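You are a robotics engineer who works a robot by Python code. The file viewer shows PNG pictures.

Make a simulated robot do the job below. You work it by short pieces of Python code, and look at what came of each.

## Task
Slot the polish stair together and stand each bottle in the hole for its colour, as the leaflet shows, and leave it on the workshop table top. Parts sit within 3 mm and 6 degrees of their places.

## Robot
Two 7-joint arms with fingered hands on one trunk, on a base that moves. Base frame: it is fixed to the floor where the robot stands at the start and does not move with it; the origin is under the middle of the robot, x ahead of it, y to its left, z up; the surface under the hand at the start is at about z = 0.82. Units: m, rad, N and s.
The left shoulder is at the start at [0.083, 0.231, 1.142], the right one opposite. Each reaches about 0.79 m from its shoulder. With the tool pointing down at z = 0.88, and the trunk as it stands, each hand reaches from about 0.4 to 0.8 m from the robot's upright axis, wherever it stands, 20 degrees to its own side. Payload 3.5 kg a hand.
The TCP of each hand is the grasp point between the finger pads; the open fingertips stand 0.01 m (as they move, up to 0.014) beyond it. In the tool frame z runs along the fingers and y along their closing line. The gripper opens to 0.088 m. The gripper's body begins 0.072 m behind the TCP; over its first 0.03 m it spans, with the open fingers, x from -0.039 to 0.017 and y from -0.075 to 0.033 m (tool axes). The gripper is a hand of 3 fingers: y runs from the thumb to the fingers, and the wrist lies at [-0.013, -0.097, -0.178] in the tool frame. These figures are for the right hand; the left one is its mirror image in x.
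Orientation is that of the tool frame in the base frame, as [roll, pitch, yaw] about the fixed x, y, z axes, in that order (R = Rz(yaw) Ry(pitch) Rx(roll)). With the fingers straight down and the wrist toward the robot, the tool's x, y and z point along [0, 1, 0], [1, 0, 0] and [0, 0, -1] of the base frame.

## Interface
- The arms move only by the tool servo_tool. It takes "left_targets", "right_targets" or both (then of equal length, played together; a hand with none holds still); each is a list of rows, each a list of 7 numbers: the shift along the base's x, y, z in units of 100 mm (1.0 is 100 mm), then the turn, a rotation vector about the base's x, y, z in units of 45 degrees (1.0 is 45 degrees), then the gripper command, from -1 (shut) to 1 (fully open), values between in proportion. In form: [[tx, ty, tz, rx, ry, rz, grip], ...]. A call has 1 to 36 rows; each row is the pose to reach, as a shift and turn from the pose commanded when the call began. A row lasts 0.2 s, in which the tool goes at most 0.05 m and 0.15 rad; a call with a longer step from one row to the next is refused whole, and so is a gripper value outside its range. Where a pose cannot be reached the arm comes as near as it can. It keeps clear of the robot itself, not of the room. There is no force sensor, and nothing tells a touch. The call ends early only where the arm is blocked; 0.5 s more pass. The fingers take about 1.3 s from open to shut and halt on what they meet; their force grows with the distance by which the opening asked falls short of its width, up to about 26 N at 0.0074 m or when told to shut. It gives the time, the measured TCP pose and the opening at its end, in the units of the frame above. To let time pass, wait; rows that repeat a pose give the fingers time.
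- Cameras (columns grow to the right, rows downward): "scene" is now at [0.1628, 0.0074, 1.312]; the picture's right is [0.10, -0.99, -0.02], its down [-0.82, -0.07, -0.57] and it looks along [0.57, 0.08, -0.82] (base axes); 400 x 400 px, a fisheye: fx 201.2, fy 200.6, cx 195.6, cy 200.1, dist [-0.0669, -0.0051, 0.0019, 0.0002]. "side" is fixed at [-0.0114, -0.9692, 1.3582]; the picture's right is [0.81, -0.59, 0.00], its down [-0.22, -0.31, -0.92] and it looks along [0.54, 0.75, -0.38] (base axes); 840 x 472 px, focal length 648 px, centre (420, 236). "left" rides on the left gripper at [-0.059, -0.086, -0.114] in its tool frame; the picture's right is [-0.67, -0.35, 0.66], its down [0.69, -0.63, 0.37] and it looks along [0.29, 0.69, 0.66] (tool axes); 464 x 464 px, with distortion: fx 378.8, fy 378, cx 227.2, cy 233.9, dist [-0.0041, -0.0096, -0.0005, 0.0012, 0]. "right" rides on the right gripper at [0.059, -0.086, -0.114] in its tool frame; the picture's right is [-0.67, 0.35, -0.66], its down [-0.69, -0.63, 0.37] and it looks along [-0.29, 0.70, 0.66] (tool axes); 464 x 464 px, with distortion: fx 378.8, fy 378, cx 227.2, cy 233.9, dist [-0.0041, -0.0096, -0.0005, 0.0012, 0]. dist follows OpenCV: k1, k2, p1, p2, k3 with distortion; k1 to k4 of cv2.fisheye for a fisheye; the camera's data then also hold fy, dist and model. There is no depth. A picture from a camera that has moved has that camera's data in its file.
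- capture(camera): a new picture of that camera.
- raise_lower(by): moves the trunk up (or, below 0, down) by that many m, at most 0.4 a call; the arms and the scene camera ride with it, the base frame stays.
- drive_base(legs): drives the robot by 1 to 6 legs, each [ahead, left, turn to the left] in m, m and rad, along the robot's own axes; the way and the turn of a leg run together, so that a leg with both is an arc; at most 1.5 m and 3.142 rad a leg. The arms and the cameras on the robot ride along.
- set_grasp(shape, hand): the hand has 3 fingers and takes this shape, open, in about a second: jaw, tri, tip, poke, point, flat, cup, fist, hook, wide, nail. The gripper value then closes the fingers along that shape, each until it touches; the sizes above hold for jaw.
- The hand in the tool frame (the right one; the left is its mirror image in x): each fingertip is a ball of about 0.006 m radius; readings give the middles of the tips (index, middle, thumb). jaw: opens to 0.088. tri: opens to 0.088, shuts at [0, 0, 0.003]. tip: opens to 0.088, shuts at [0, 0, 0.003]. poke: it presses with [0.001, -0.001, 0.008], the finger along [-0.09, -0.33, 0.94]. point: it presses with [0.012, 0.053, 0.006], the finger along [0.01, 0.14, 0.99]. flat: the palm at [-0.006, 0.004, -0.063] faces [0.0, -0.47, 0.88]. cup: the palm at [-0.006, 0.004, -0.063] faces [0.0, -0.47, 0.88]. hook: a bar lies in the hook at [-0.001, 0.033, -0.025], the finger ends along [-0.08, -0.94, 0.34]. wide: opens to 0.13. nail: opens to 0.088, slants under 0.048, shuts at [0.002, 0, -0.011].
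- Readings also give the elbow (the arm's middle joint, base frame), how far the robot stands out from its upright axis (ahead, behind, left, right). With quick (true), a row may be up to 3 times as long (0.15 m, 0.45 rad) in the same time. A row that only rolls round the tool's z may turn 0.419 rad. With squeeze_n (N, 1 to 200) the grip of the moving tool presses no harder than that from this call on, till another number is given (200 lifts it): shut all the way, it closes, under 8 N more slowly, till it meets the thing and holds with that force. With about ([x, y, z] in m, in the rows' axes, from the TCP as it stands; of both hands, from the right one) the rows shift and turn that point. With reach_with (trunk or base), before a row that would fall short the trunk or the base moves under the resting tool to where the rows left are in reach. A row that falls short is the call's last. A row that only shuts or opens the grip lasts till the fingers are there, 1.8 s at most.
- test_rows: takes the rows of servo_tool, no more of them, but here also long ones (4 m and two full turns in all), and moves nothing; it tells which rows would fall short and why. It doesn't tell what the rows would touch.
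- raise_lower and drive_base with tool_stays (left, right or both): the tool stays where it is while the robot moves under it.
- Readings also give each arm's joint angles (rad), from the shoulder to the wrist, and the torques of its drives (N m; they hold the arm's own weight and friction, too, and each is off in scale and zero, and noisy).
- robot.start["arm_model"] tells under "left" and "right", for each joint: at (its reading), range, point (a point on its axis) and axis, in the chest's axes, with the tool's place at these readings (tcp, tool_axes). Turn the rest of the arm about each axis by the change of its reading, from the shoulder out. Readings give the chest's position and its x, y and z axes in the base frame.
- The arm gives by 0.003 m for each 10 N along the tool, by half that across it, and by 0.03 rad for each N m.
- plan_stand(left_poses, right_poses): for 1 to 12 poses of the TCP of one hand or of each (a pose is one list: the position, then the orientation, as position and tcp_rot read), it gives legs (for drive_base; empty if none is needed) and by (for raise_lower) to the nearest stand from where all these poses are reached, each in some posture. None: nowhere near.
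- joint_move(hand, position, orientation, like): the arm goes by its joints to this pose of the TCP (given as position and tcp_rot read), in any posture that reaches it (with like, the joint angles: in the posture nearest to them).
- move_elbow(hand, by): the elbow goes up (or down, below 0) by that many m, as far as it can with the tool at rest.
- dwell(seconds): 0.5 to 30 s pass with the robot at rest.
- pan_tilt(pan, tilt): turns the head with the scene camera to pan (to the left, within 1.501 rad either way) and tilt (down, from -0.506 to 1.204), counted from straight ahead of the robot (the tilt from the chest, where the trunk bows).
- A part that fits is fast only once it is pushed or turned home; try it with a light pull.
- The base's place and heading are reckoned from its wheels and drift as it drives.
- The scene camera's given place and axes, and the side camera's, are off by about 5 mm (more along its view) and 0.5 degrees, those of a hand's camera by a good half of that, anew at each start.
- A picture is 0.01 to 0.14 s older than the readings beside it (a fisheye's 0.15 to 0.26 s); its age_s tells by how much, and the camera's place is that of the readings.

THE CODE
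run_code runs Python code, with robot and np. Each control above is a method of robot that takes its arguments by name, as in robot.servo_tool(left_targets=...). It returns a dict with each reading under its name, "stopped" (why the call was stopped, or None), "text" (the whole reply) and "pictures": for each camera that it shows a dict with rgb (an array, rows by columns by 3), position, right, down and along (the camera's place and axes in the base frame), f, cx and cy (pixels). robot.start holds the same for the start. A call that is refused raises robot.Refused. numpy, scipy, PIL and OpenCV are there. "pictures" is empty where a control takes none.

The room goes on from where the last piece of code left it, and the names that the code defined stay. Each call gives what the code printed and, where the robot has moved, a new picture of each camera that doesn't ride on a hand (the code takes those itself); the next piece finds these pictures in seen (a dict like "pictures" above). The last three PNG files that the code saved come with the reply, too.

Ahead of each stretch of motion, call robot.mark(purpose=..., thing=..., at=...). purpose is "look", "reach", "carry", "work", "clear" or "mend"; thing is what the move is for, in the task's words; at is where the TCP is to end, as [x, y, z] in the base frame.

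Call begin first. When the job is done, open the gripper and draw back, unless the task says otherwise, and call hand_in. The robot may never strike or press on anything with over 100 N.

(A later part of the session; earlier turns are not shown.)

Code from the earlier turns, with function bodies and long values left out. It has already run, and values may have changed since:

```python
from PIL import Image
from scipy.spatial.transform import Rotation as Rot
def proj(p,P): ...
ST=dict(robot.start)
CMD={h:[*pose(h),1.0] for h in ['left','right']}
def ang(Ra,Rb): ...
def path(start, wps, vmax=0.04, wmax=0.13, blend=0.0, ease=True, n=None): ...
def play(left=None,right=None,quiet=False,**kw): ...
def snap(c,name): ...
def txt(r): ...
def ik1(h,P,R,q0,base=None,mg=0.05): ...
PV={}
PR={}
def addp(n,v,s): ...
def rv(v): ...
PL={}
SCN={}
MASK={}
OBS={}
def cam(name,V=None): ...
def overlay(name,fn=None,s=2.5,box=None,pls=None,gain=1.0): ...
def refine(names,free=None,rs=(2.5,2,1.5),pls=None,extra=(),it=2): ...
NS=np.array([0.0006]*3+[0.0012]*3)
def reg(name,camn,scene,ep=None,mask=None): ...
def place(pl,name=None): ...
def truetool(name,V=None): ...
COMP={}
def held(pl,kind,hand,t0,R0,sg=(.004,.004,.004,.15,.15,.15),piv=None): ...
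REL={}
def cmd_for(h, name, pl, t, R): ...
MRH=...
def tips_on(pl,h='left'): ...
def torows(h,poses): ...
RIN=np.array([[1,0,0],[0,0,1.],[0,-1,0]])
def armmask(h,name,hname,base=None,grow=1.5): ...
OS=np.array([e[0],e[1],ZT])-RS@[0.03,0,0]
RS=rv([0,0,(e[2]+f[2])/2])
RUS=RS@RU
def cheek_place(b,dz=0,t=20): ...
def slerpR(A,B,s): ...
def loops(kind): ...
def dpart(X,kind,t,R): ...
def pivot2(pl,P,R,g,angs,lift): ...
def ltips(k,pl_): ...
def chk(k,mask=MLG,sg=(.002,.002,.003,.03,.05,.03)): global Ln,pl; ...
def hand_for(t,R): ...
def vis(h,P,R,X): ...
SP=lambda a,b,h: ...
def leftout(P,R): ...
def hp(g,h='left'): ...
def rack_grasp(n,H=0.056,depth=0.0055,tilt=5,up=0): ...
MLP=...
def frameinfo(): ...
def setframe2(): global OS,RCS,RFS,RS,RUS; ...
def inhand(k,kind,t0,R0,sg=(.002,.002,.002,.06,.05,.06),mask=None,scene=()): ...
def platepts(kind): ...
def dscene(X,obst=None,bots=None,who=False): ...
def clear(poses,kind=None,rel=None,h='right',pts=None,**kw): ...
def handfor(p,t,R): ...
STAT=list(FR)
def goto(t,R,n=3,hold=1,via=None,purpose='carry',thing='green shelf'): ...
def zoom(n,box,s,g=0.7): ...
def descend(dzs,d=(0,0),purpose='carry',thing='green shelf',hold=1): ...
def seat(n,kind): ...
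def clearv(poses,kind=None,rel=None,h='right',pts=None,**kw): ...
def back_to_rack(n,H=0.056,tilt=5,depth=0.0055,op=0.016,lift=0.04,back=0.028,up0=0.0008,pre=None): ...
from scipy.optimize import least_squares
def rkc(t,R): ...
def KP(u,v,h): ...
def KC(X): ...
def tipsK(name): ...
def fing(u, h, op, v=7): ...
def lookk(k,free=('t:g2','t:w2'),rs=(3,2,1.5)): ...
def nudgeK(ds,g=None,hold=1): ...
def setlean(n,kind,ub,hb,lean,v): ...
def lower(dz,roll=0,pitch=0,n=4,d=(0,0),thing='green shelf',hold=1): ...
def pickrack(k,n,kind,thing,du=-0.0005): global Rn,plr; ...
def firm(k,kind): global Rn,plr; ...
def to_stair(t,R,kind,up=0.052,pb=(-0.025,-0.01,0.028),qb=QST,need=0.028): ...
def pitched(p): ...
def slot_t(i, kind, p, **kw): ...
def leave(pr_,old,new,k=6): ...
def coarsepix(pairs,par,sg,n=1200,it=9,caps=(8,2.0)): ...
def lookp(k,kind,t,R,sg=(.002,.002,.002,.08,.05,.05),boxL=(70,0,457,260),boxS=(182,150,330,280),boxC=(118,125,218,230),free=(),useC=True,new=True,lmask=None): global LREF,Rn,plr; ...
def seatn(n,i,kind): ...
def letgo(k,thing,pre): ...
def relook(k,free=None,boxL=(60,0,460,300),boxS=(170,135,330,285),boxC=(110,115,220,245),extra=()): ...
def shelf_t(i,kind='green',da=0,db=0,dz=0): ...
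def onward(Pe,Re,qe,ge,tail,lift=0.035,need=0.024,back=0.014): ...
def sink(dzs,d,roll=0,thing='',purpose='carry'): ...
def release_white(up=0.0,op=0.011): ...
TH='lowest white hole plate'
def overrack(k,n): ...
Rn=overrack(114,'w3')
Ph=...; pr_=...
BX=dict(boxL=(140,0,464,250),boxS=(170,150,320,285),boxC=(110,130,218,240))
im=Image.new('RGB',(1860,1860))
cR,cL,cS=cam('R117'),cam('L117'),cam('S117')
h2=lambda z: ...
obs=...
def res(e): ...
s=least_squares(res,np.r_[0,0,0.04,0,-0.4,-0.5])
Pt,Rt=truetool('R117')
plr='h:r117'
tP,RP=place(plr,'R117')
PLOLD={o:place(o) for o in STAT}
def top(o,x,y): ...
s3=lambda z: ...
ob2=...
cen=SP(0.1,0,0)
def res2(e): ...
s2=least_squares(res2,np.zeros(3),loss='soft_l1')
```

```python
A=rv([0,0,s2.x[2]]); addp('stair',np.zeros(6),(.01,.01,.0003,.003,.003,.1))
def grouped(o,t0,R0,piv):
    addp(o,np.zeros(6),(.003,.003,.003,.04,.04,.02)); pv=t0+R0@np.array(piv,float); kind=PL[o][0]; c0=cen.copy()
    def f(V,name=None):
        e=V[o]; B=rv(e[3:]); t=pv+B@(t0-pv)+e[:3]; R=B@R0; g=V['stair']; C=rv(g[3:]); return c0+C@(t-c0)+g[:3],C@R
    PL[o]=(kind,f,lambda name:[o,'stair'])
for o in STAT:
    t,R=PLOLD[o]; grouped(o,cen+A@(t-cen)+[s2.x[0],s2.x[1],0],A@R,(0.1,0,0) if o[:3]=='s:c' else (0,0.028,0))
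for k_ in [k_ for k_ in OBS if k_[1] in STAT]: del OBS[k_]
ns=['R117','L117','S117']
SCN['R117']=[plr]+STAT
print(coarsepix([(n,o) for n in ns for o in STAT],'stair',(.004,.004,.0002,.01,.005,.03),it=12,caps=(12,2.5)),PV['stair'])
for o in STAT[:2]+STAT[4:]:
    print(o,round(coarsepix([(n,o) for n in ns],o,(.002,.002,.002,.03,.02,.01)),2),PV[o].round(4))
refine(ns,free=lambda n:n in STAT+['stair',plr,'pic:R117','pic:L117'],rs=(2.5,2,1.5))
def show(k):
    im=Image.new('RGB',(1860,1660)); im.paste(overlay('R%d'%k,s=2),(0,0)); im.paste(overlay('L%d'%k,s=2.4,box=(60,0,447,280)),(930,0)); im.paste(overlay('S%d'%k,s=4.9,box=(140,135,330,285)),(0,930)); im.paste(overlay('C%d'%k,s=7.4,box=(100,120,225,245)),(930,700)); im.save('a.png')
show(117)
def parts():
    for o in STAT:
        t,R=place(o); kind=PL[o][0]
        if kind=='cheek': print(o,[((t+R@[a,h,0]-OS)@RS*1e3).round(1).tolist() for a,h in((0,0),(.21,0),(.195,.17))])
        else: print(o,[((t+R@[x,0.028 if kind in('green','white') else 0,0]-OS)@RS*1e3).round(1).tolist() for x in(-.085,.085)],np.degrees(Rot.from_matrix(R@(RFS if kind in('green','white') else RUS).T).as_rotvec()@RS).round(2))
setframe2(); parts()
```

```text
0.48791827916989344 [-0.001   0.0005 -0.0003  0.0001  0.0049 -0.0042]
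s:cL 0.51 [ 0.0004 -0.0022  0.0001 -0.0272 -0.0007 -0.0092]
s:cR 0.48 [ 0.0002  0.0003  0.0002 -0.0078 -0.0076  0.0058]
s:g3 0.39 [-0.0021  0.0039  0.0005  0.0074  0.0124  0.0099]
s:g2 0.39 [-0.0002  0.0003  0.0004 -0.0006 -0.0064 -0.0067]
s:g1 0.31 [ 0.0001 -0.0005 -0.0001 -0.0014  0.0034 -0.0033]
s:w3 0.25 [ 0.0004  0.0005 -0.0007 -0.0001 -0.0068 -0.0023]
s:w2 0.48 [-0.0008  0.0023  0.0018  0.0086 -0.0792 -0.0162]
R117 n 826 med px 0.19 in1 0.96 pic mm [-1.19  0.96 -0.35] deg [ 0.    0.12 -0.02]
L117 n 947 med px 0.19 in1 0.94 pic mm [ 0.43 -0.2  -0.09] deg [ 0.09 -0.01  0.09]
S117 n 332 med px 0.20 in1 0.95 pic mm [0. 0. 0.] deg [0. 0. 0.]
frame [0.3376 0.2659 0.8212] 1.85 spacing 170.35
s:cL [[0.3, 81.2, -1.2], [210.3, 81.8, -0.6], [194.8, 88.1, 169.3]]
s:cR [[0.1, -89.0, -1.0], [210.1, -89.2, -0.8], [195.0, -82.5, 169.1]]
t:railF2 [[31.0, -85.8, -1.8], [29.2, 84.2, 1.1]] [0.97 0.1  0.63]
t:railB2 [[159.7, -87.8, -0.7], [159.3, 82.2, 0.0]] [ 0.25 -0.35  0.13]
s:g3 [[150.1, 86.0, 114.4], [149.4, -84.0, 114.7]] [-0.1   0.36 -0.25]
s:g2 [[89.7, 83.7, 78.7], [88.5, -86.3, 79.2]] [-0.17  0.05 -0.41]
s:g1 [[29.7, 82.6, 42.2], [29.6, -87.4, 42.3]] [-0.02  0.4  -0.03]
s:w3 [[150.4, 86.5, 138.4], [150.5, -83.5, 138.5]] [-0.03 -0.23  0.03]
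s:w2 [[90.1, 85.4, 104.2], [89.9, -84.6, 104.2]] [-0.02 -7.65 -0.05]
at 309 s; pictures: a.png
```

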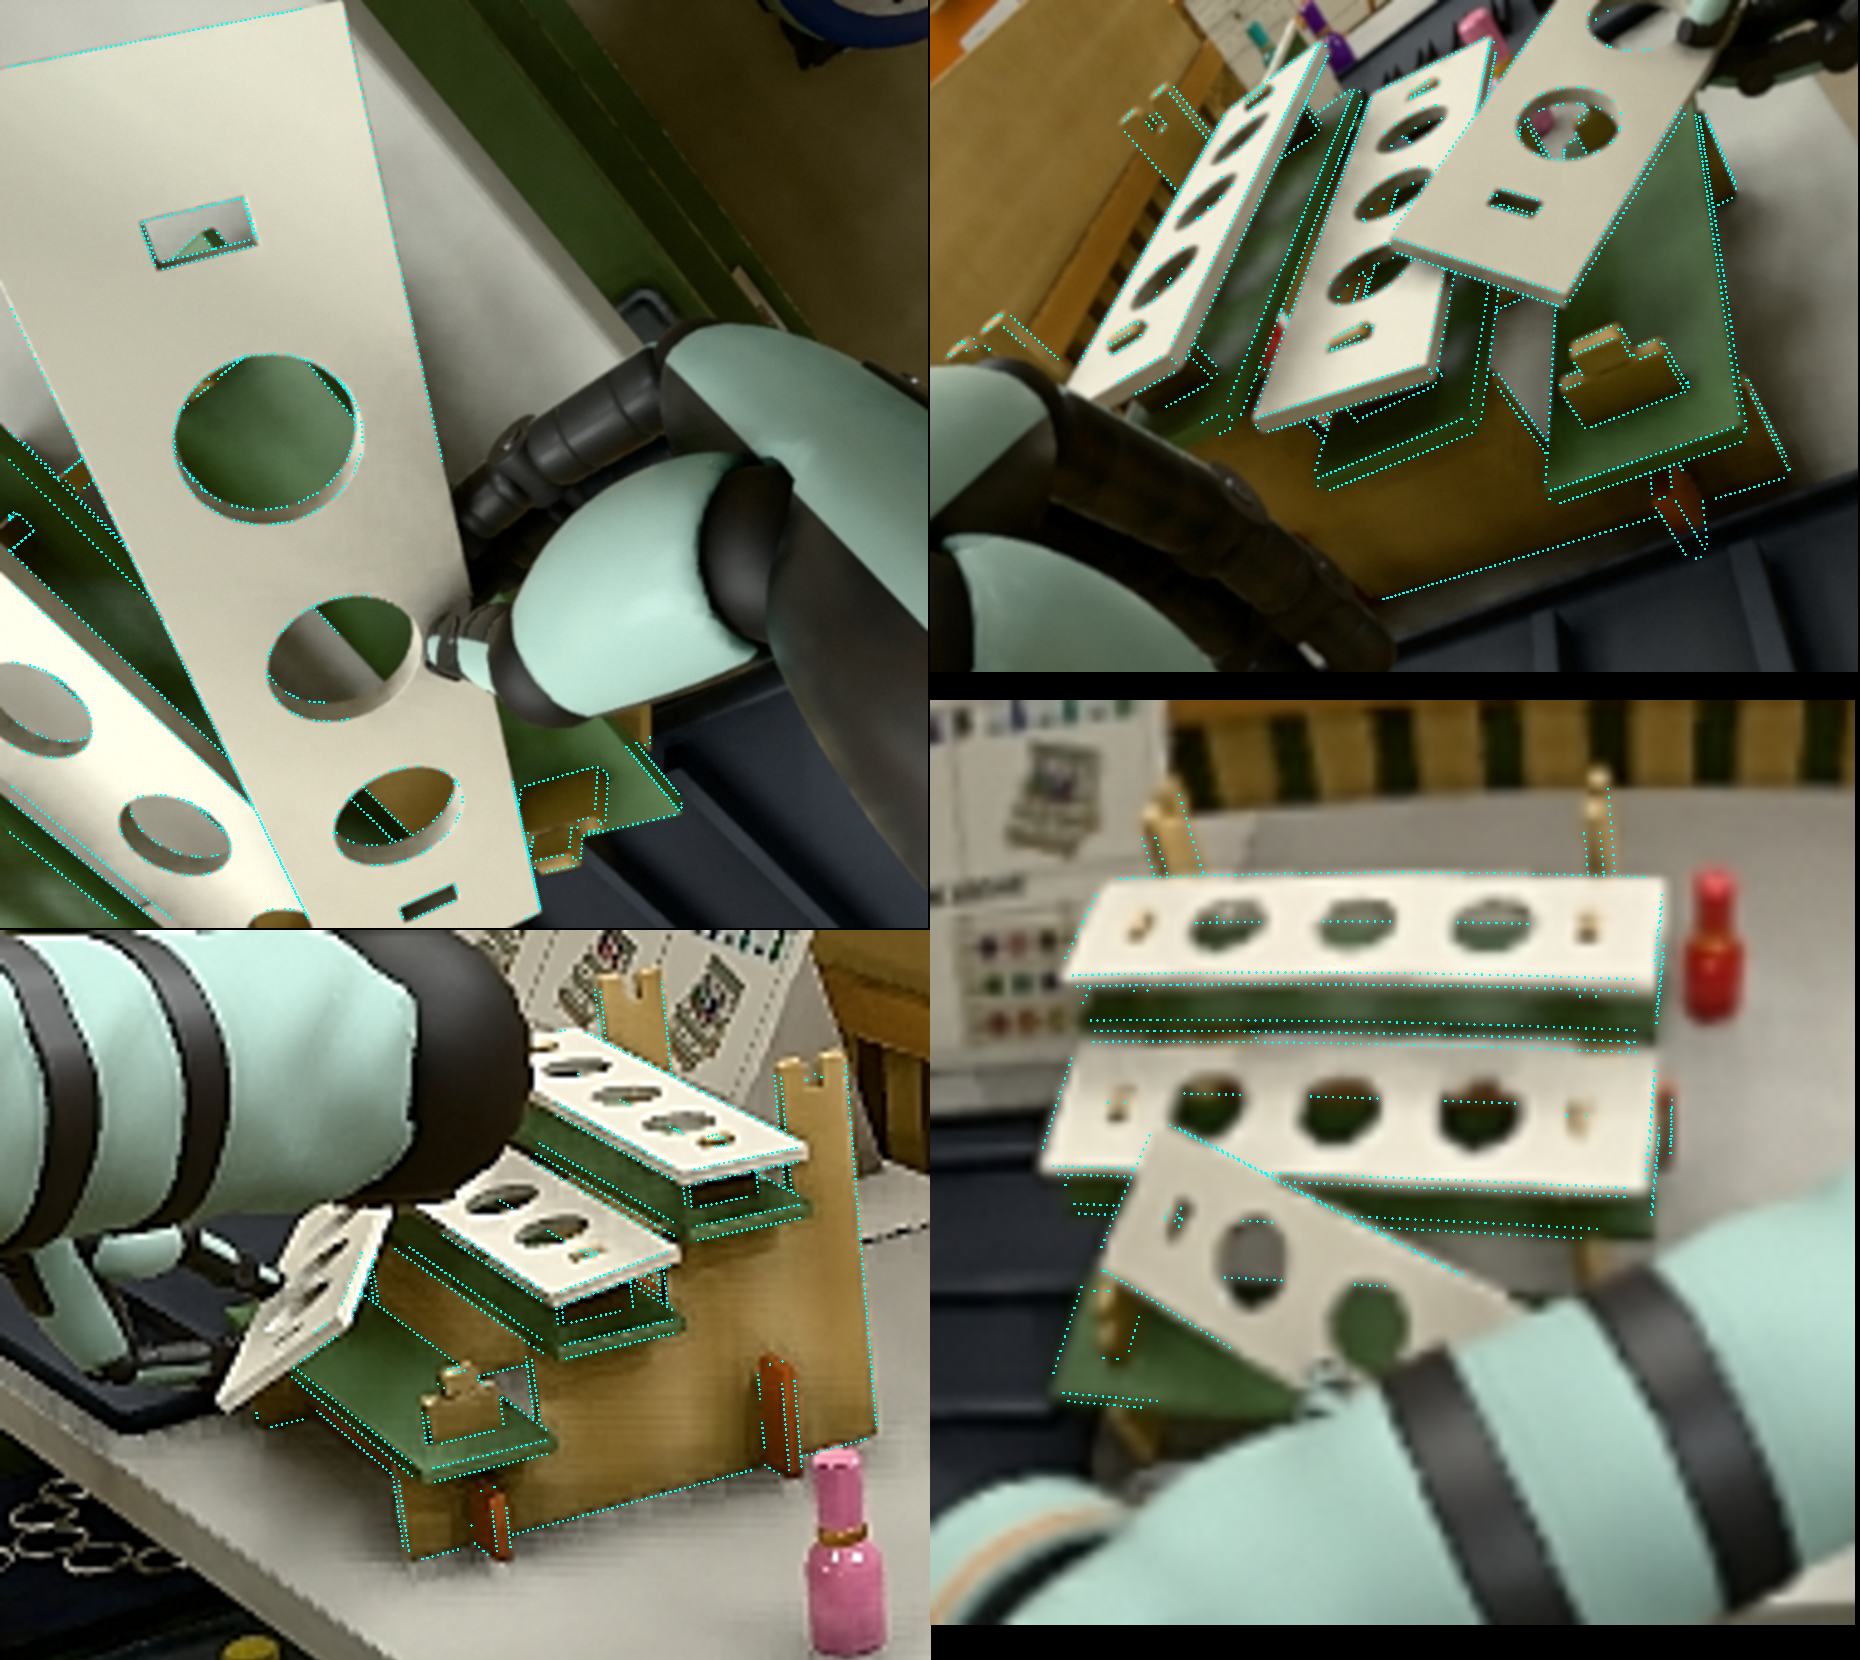

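```python
tP,RP=place(plr,'R117')
def corners(t,R): return [((t+R@[x,y,0]-OS)@RS*1e3).round(0).tolist() for x in(-.11,.11) for y in(0,.056)]
print(corners(tP,RP),(CMD['right'][0]-OS)@RS)
for dz in(0.03,0.004):
    Ph,Rh=cmd_for('right','R117',plr,shelf_t(0,'white',dz=dz),RFS)
    q,e=ik1('right',Ph,Rh,ST['right_joint angles']); print(Ph.round(3),np.round(q,2),e,np.degrees(ang(Rh,CMD['right'][1])),'tool axes',(RS.T@Rh).round(2).T.tolist())
    r=robot.test_rows(right_targets=torows('right',[(Ph,Rh,-1)])); print(txt(r))
print(PV['pic:L117'],PV['pic:L113'])
im=Image.new('RGB',(1860,930)); im.paste(zoom('L113',(200,150,464,330),3.5,0.6),(0,0)); im.paste(zoom('L117',(200,150,464,330),3.5,0.6),(930,0)); im.save('a.png')
```

```text
[[74.0, 60.0, 116.0], [32.0, 81.0, 85.0], [-29.0, -135.0, 121.0], [-70.0, -113.0, 90.0]] [-0.0123 -0.0249  0.0947]
[0.352 0.262 0.918] [ 1.42  0.23 -1.03  1.69  1.76 -1.84 -1.45] 2.047351232223105e-16 42.65495108727965 tool axes [[0.47, -0.85, -0.25], [-0.66, -0.15, -0.73], [0.59, 0.51, -0.63]]
every row is in reach
[0.352 0.262 0.892] [ 1.38  0.23 -1.07  1.68  1.7  -1.78 -1.49] 2.3688086381071617e-16 42.65495108727965 tool axes [[0.47, -0.85, -0.25], [-0.66, -0.15, -0.73], [0.59, 0.51, -0.63]]
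every row is in reach
[ 0.0004 -0.0002 -0.0001  0.0016 -0.0002  0.0015] [ 0.0012 -0.0017  0.0004  0.0033 -0.0016  0.0004]
at 309 s; pictures: scene, side, a.png
```

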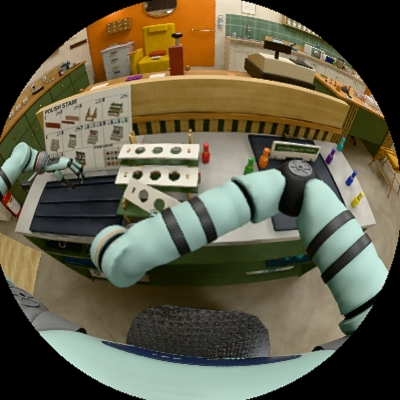

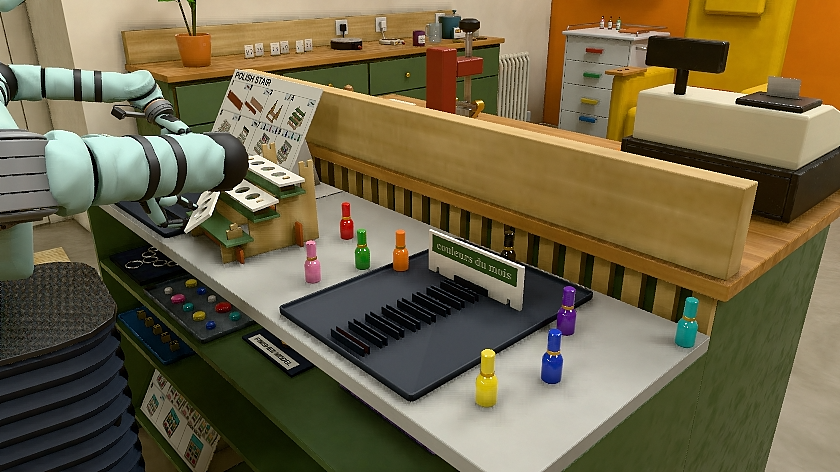

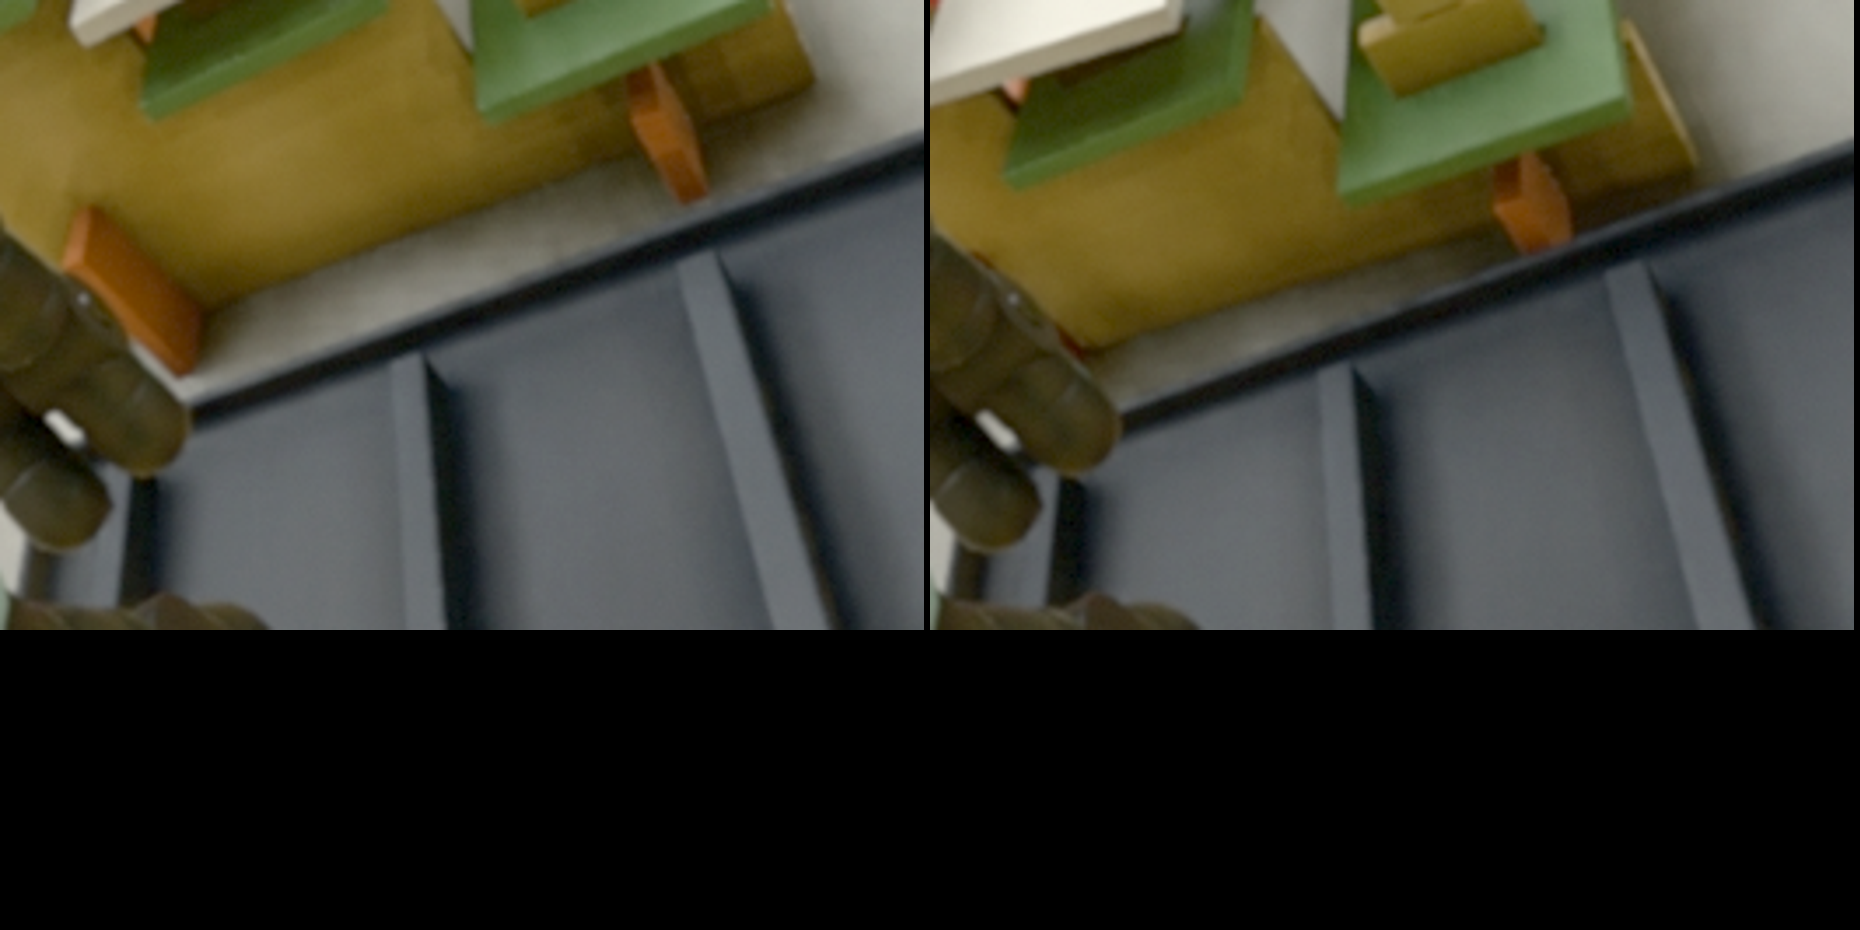

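```python
def platepath(t0,R0,t1,R1,ss,arc=0.0,lift=0.0):
    c=np.array([0,0.028,0]); c0,c1=t0+R0@c,t1+R1@c; out=[]
    for s in ss:
        R=slerpR(R0,R1,s); cc=c0+(c1-c0)*s+[0,0,arc*np.sin(np.pi*s)+lift*min(1,s/0.1)*(1-s)]; out.append((cc-R@c,R))
    return out
ss=np.linspace(0,1,11)[1:]
pp_=platepath(tP,RP,shelf_t(0,'white',da=-0.008,dz=0.028),RFS,ss,arc=0.004,lift=0.008)
poses=[cmd_for('right','R117',plr,t,R)+(-1.0,) for t,R in pp_]
clear(poses,'white',REL[plr](PV))
for (t,R),p in zip(pp_,poses): print(corners(t,R),((p[0]-OS)@RS*1e3).round(0))
```

```text
5ps:w2 7ps:w2 4ps:w2 2ps:w2 0ps:w2 -3ps:w2 -1ps:w2 1ps:w2 5ps:w2 8ps:w2
[[73.0, 66.0, 121.0], [28.0, 85.0, 93.0], [-21.0, -134.0, 128.0], [-65.0, -114.0, 100.0]] [-11. -23. 103.]
[[71.0, 71.0, 118.0], [24.0, 89.0, 93.0], [-12.0, -132.0, 127.0], [-59.0, -114.0, 102.0]] [ -9. -21. 104.]
[[69.0, 77.0, 115.0], [20.0, 93.0, 93.0], [-4.0, -131.0, 125.0], [-53.0, -114.0, 103.0]] [ -8. -19. 104.]
[[67.0, 82.0, 113.0], [16.0, 96.0, 94.0], [4.0, -128.0, 123.0], [-47.0, -114.0, 104.0]] [ -6. -17. 104.]
[[64.0, 87.0, 110.0], [12.0, 99.0, 94.0], [12.0, -126.0, 120.0], [-41.0, -114.0, 104.0]] [ -4. -15. 103.]
[[62.0, 92.0, 107.0], [8.0, 102.0, 94.0], [20.0, -124.0, 116.0], [-34.0, -114.0, 104.0]] [ -2. -13. 102.]
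[[59.0, 97.0, 104.0], [4.0, 105.0, 94.0], [28.0, -121.0, 112.0], [-27.0, -113.0, 102.0]] [ -0. -11. 101.]
[[56.0, 102.0, 101.0], [1.0, 107.0, 94.0], [35.0, -117.0, 107.0], [-20.0, -112.0, 100.0]] [ 2. -9. 99.]
[[53.0, 106.0, 98.0], [-3.0, 108.0, 95.0], [43.0, -114.0, 101.0], [-13.0, -111.0, 98.0]] [ 4. -7. 97.]
[[50.0, 110.0, 95.0], [-6.0, 110.0, 95.0], [50.0, -110.0, 95.0], [-6.0, -110.0, 95.0]] [ 6. -5. 95.]
at 309 s; pictures: none, as the robot has not moved
```

```python
P0,R0_,_=CMD['right']
pr_=path(CMD['right'],[(poses[0][0],poses[0][1],-1.0),(poses[1][0]+[0,0,0.002],poses[1][1],-1.0)],n=5); pr_+=[pr_[-1]]
robot.mark(purpose='mend',thing=TH,at=[float(x) for x in pr_[-1][0]]); play(right=pr_)
print(ST['right_opening'],ST['right_fingertips'])
for c_,n in(('right','R118'),('left','L118'),('side','S118'),('scene','C118')): snap(c_,n)
def raw(k):
    im=Image.new('RGB',(1860,1660)); im.paste(zoom('R%d'%k,(0,0,464,464),2,0.8),(0,0)); im.paste(zoom('L%d'%k,(60,0,447,280),2.4,0.8),(930,0)); im.paste(zoom('S%d'%k,(140,135,330,285),4.9,0.8),(0,930)); im.paste(zoom('C%d'%k,(100,120,225,245),7.4,0.9),(930,700)); im.save('a.png')
raw(118)
```

```text
right pos [0.3247 0.2451 0.9279] err mm [-4.3  0.1  1.1] rot err deg [ 0.39 -0.4   0.06] open 0.0014 q [1.609, 0.112, -1.326, 1.876, 1.583, -2.211, -0.565]
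t 310.7
0.0014 [[0.0048, 0.0039, 0.0008], [-0.0091, 0.0096, 0.0049], [-0.0119, -0.0011, -0.0003]]
at 311 s; pictures: scene, side, a.png
```

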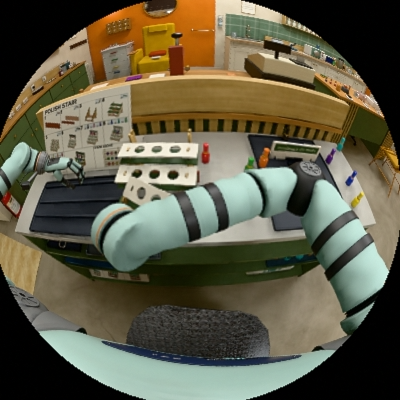

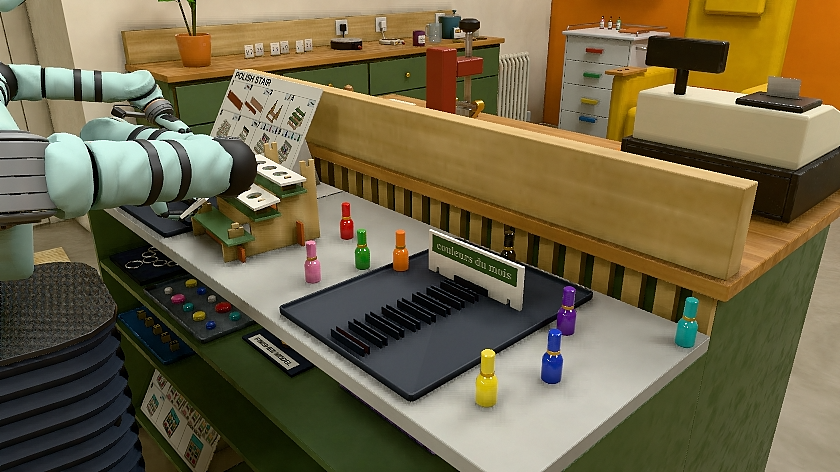

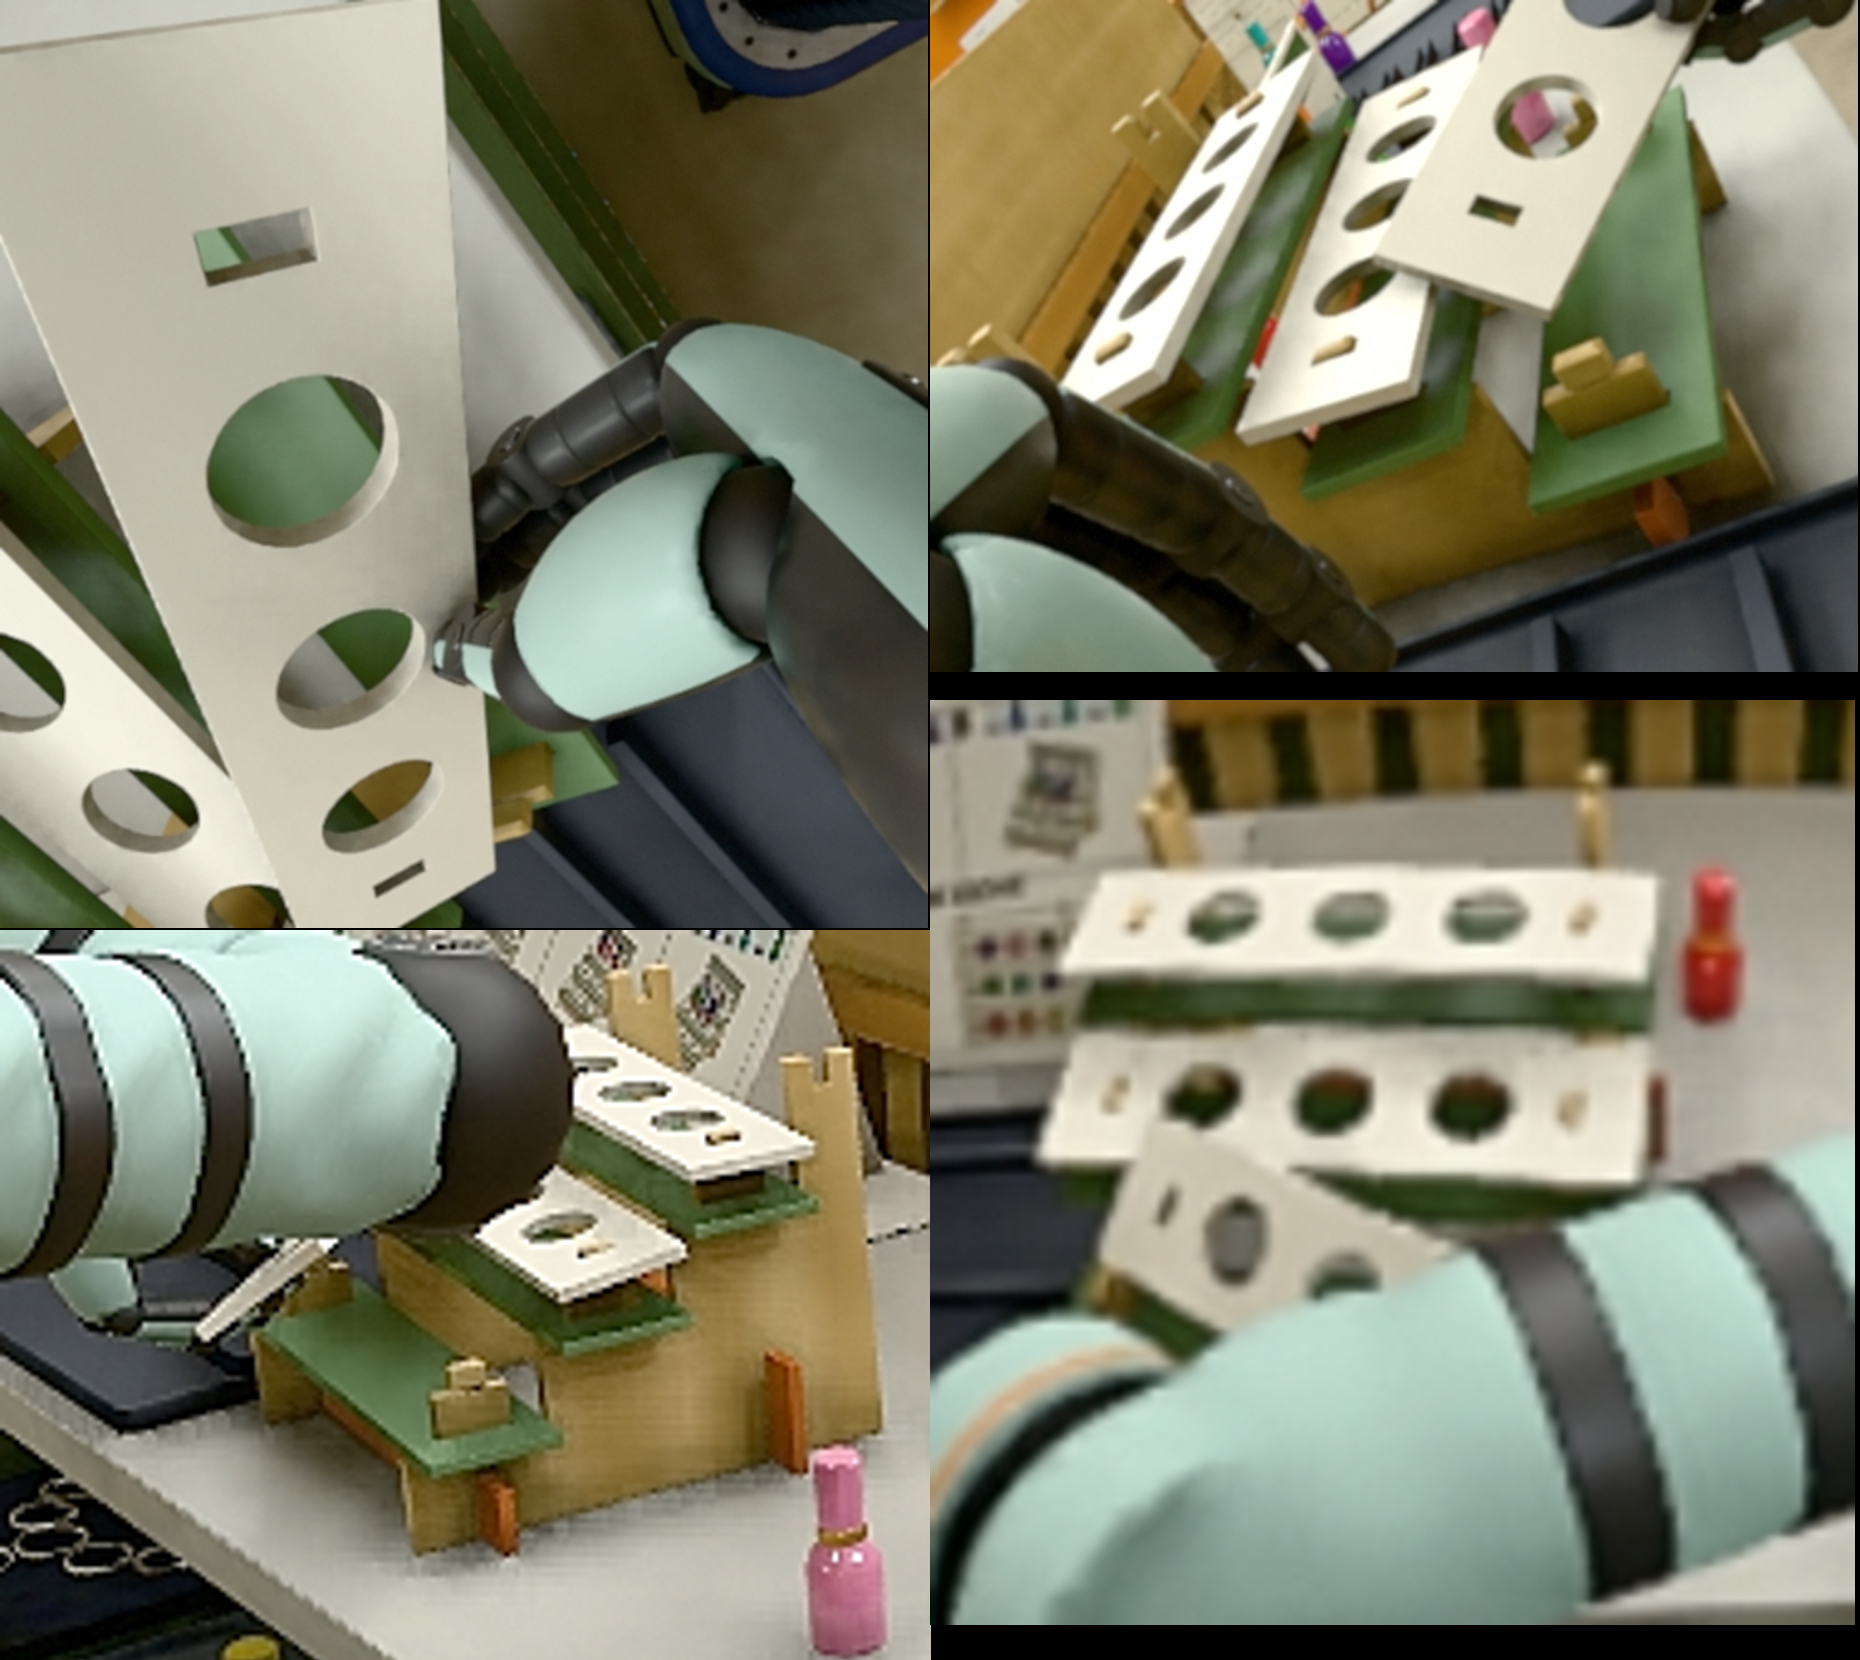

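```python
def lookm(k,prev,sg=(.003,.003,.003,.1,.1,.1),new=True,search=True):
    global Rn,plr
    Rn,Ln_,Sn,Cn,p='R%d'%k,'L%d'%k,'S%d'%k,'C%d'%k,'h:r%d'%k
    if new:
        for c_,n in(('right',Rn),('left',Ln_),('side',Sn),('scene',Cn)): snap(c_,n)
    t0,R0=REL[prev](PV); held(p,'white','right',t0,R0,piv=(0,0.05,0)); plr=p
    reg(Rn,'right',[p]+STAT,None,MRH); PR['pic:'+Rn]=(np.zeros(6),NS*1.5); PV['pic:'+Rn][:]=np.r_[-0.001,0.0008,-0.0006,0,0,0]
    reg(Ln_,'left',[p]+STAT); COMP[Ln_]={'right':Rn}; PR['pic:'+Ln_]=(np.zeros(6),NS*2); PV['pic:'+Ln_][:]=PV['pic:L117']; MASK[Ln_]=armmask('right',Ln_,Rn,MLP)
    reg(Sn,'side',[p]+STAT); COMP[Sn]={'right':Rn}; MASK[Sn]=armmask('right',Sn,Rn)
    reg(Cn,'scene',[p]+STAT); COMP[Cn]={'right':Rn}; MASK[Cn]=armmask('right',Cn,Rn)
    ns=[Rn,Ln_,Sn]
    for rep,f in enumerate((1,0.4)): sc_=coarsepix([(Rn,p),(Ln_,p)],p,np.array(sg)*f,n=2000,it=12,caps=(20 if rep==0 else 6,2.5))
    print('plate',round(sc_,2),PV[p].round(3))
    if search:
        print('stair',round(coarsepix([(n,o) for n in ns for o in STAT],'stair',(.003,.003,.0001,.001,.001,.015),it=10,caps=(10,2.5)),2))
        for o in STAT[:2]+STAT[4:]: coarsepix([(n,o) for n in ns],o,(.001,.002,.001,.02,.05 if o=='s:w2' else .005,.005))
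    for o in STAT+['stair']: PR[o]=(PV[o].copy(),PR[o][1])
    refine(ns,free=lambda n:n in STAT+['stair',p,'pic:'+Rn,'pic:'+Ln_],rs=(2.5,2,1.5))
    tips_on(p,'right'); print(ST['right_fingertips'],'in hand deg',np.degrees(Rot.from_matrix(REL[p](PV)[1]@RIN.T).as_rotvec()).round(1))
    setframe2(); tP,RP=place(p,Rn); print('corners',corners(tP,RP),'rot',(np.degrees(Rot.from_matrix(RP@RFS.T).as_rotvec())@RS).round(1),'tcp',((truetool(Rn)[0]-OS)@RS*1e3).round(1)); show(k)
    return tP,RP
tP,RP=lookm(118,'h:r117',new=False); parts()
```

```text
plate 0.31 [ 0.005 -0.001  0.001  0.061  0.162 -0.126]
stair 0.35
R118 n 819 med px 0.19 in1 0.98 pic mm [-0.8   1.38  0.36] deg [-0.02  0.11 -0.  ]
L118 n 969 med px 0.22 in1 0.95 pic mm [ 0.88 -0.91  0.43] deg [0.01 0.03 0.08]
S118 n 308 med px 0.19 in1 0.95 pic mm [0. 0. 0.] deg [0. 0. 0.]
tips in part frame [[8.8, 44.8, 5.7], [-4.1, 53.6, 5.7], [-3.6, 49.4, -5.8]]
[[0.0048, 0.0039, 0.0008], [-0.0091, 0.0096, 0.0049], [-0.0119, -0.0011, -0.0003]] in hand deg [ 48.   39.3 -13.5]
frame [0.342  0.2683 0.8212] 1.5 spacing 170.22
corners [[74.0, 61.0, 116.0], [32.0, 80.0, 84.0], [-34.0, -128.0, 149.0], [-76.0, -109.0, 117.0]] rot [-17.1 -32.  -26.1] tcp [-15.8 -23.4 107.7]
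s:cL [[0.1, 81.3, -0.9], [210.1, 81.2, -0.7], [194.9, 87.7, 169.2]]
s:cR [[-0.0, -88.9, -0.8], [210.0, -89.4, -0.9], [195.0, -82.5, 169.0]]
t:railF2 [[31.3, -85.0, -2.5], [29.2, 84.9, 1.8]] [ 1.44 -0.69  0.71]
t:railB2 [[159.1, -87.9, 0.2], [158.8, 82.1, 0.1]] [-0.05 -0.02  0.11]
s:g3 [[150.1, 86.3, 114.7], [149.6, -83.7, 115.2]] [-0.14  0.13 -0.18]
s:g2 [[89.1, 84.4, 79.3], [88.8, -85.6, 79.4]] [-0.02  0.65 -0.09]
s:g1 [[29.6, 82.6, 42.4], [29.9, -87.4, 42.2]] [0.07 0.19 0.1 ]
s:w3 [[150.8, 85.8, 138.5], [149.6, -84.2, 139.0]] [-0.2  -0.44 -0.39]
s:w2 [[89.9, 85.5, 104.4], [89.7, -84.5, 104.7]] [-0.11 -7.64 -0.06]
at 311 s; pictures: a.png
```

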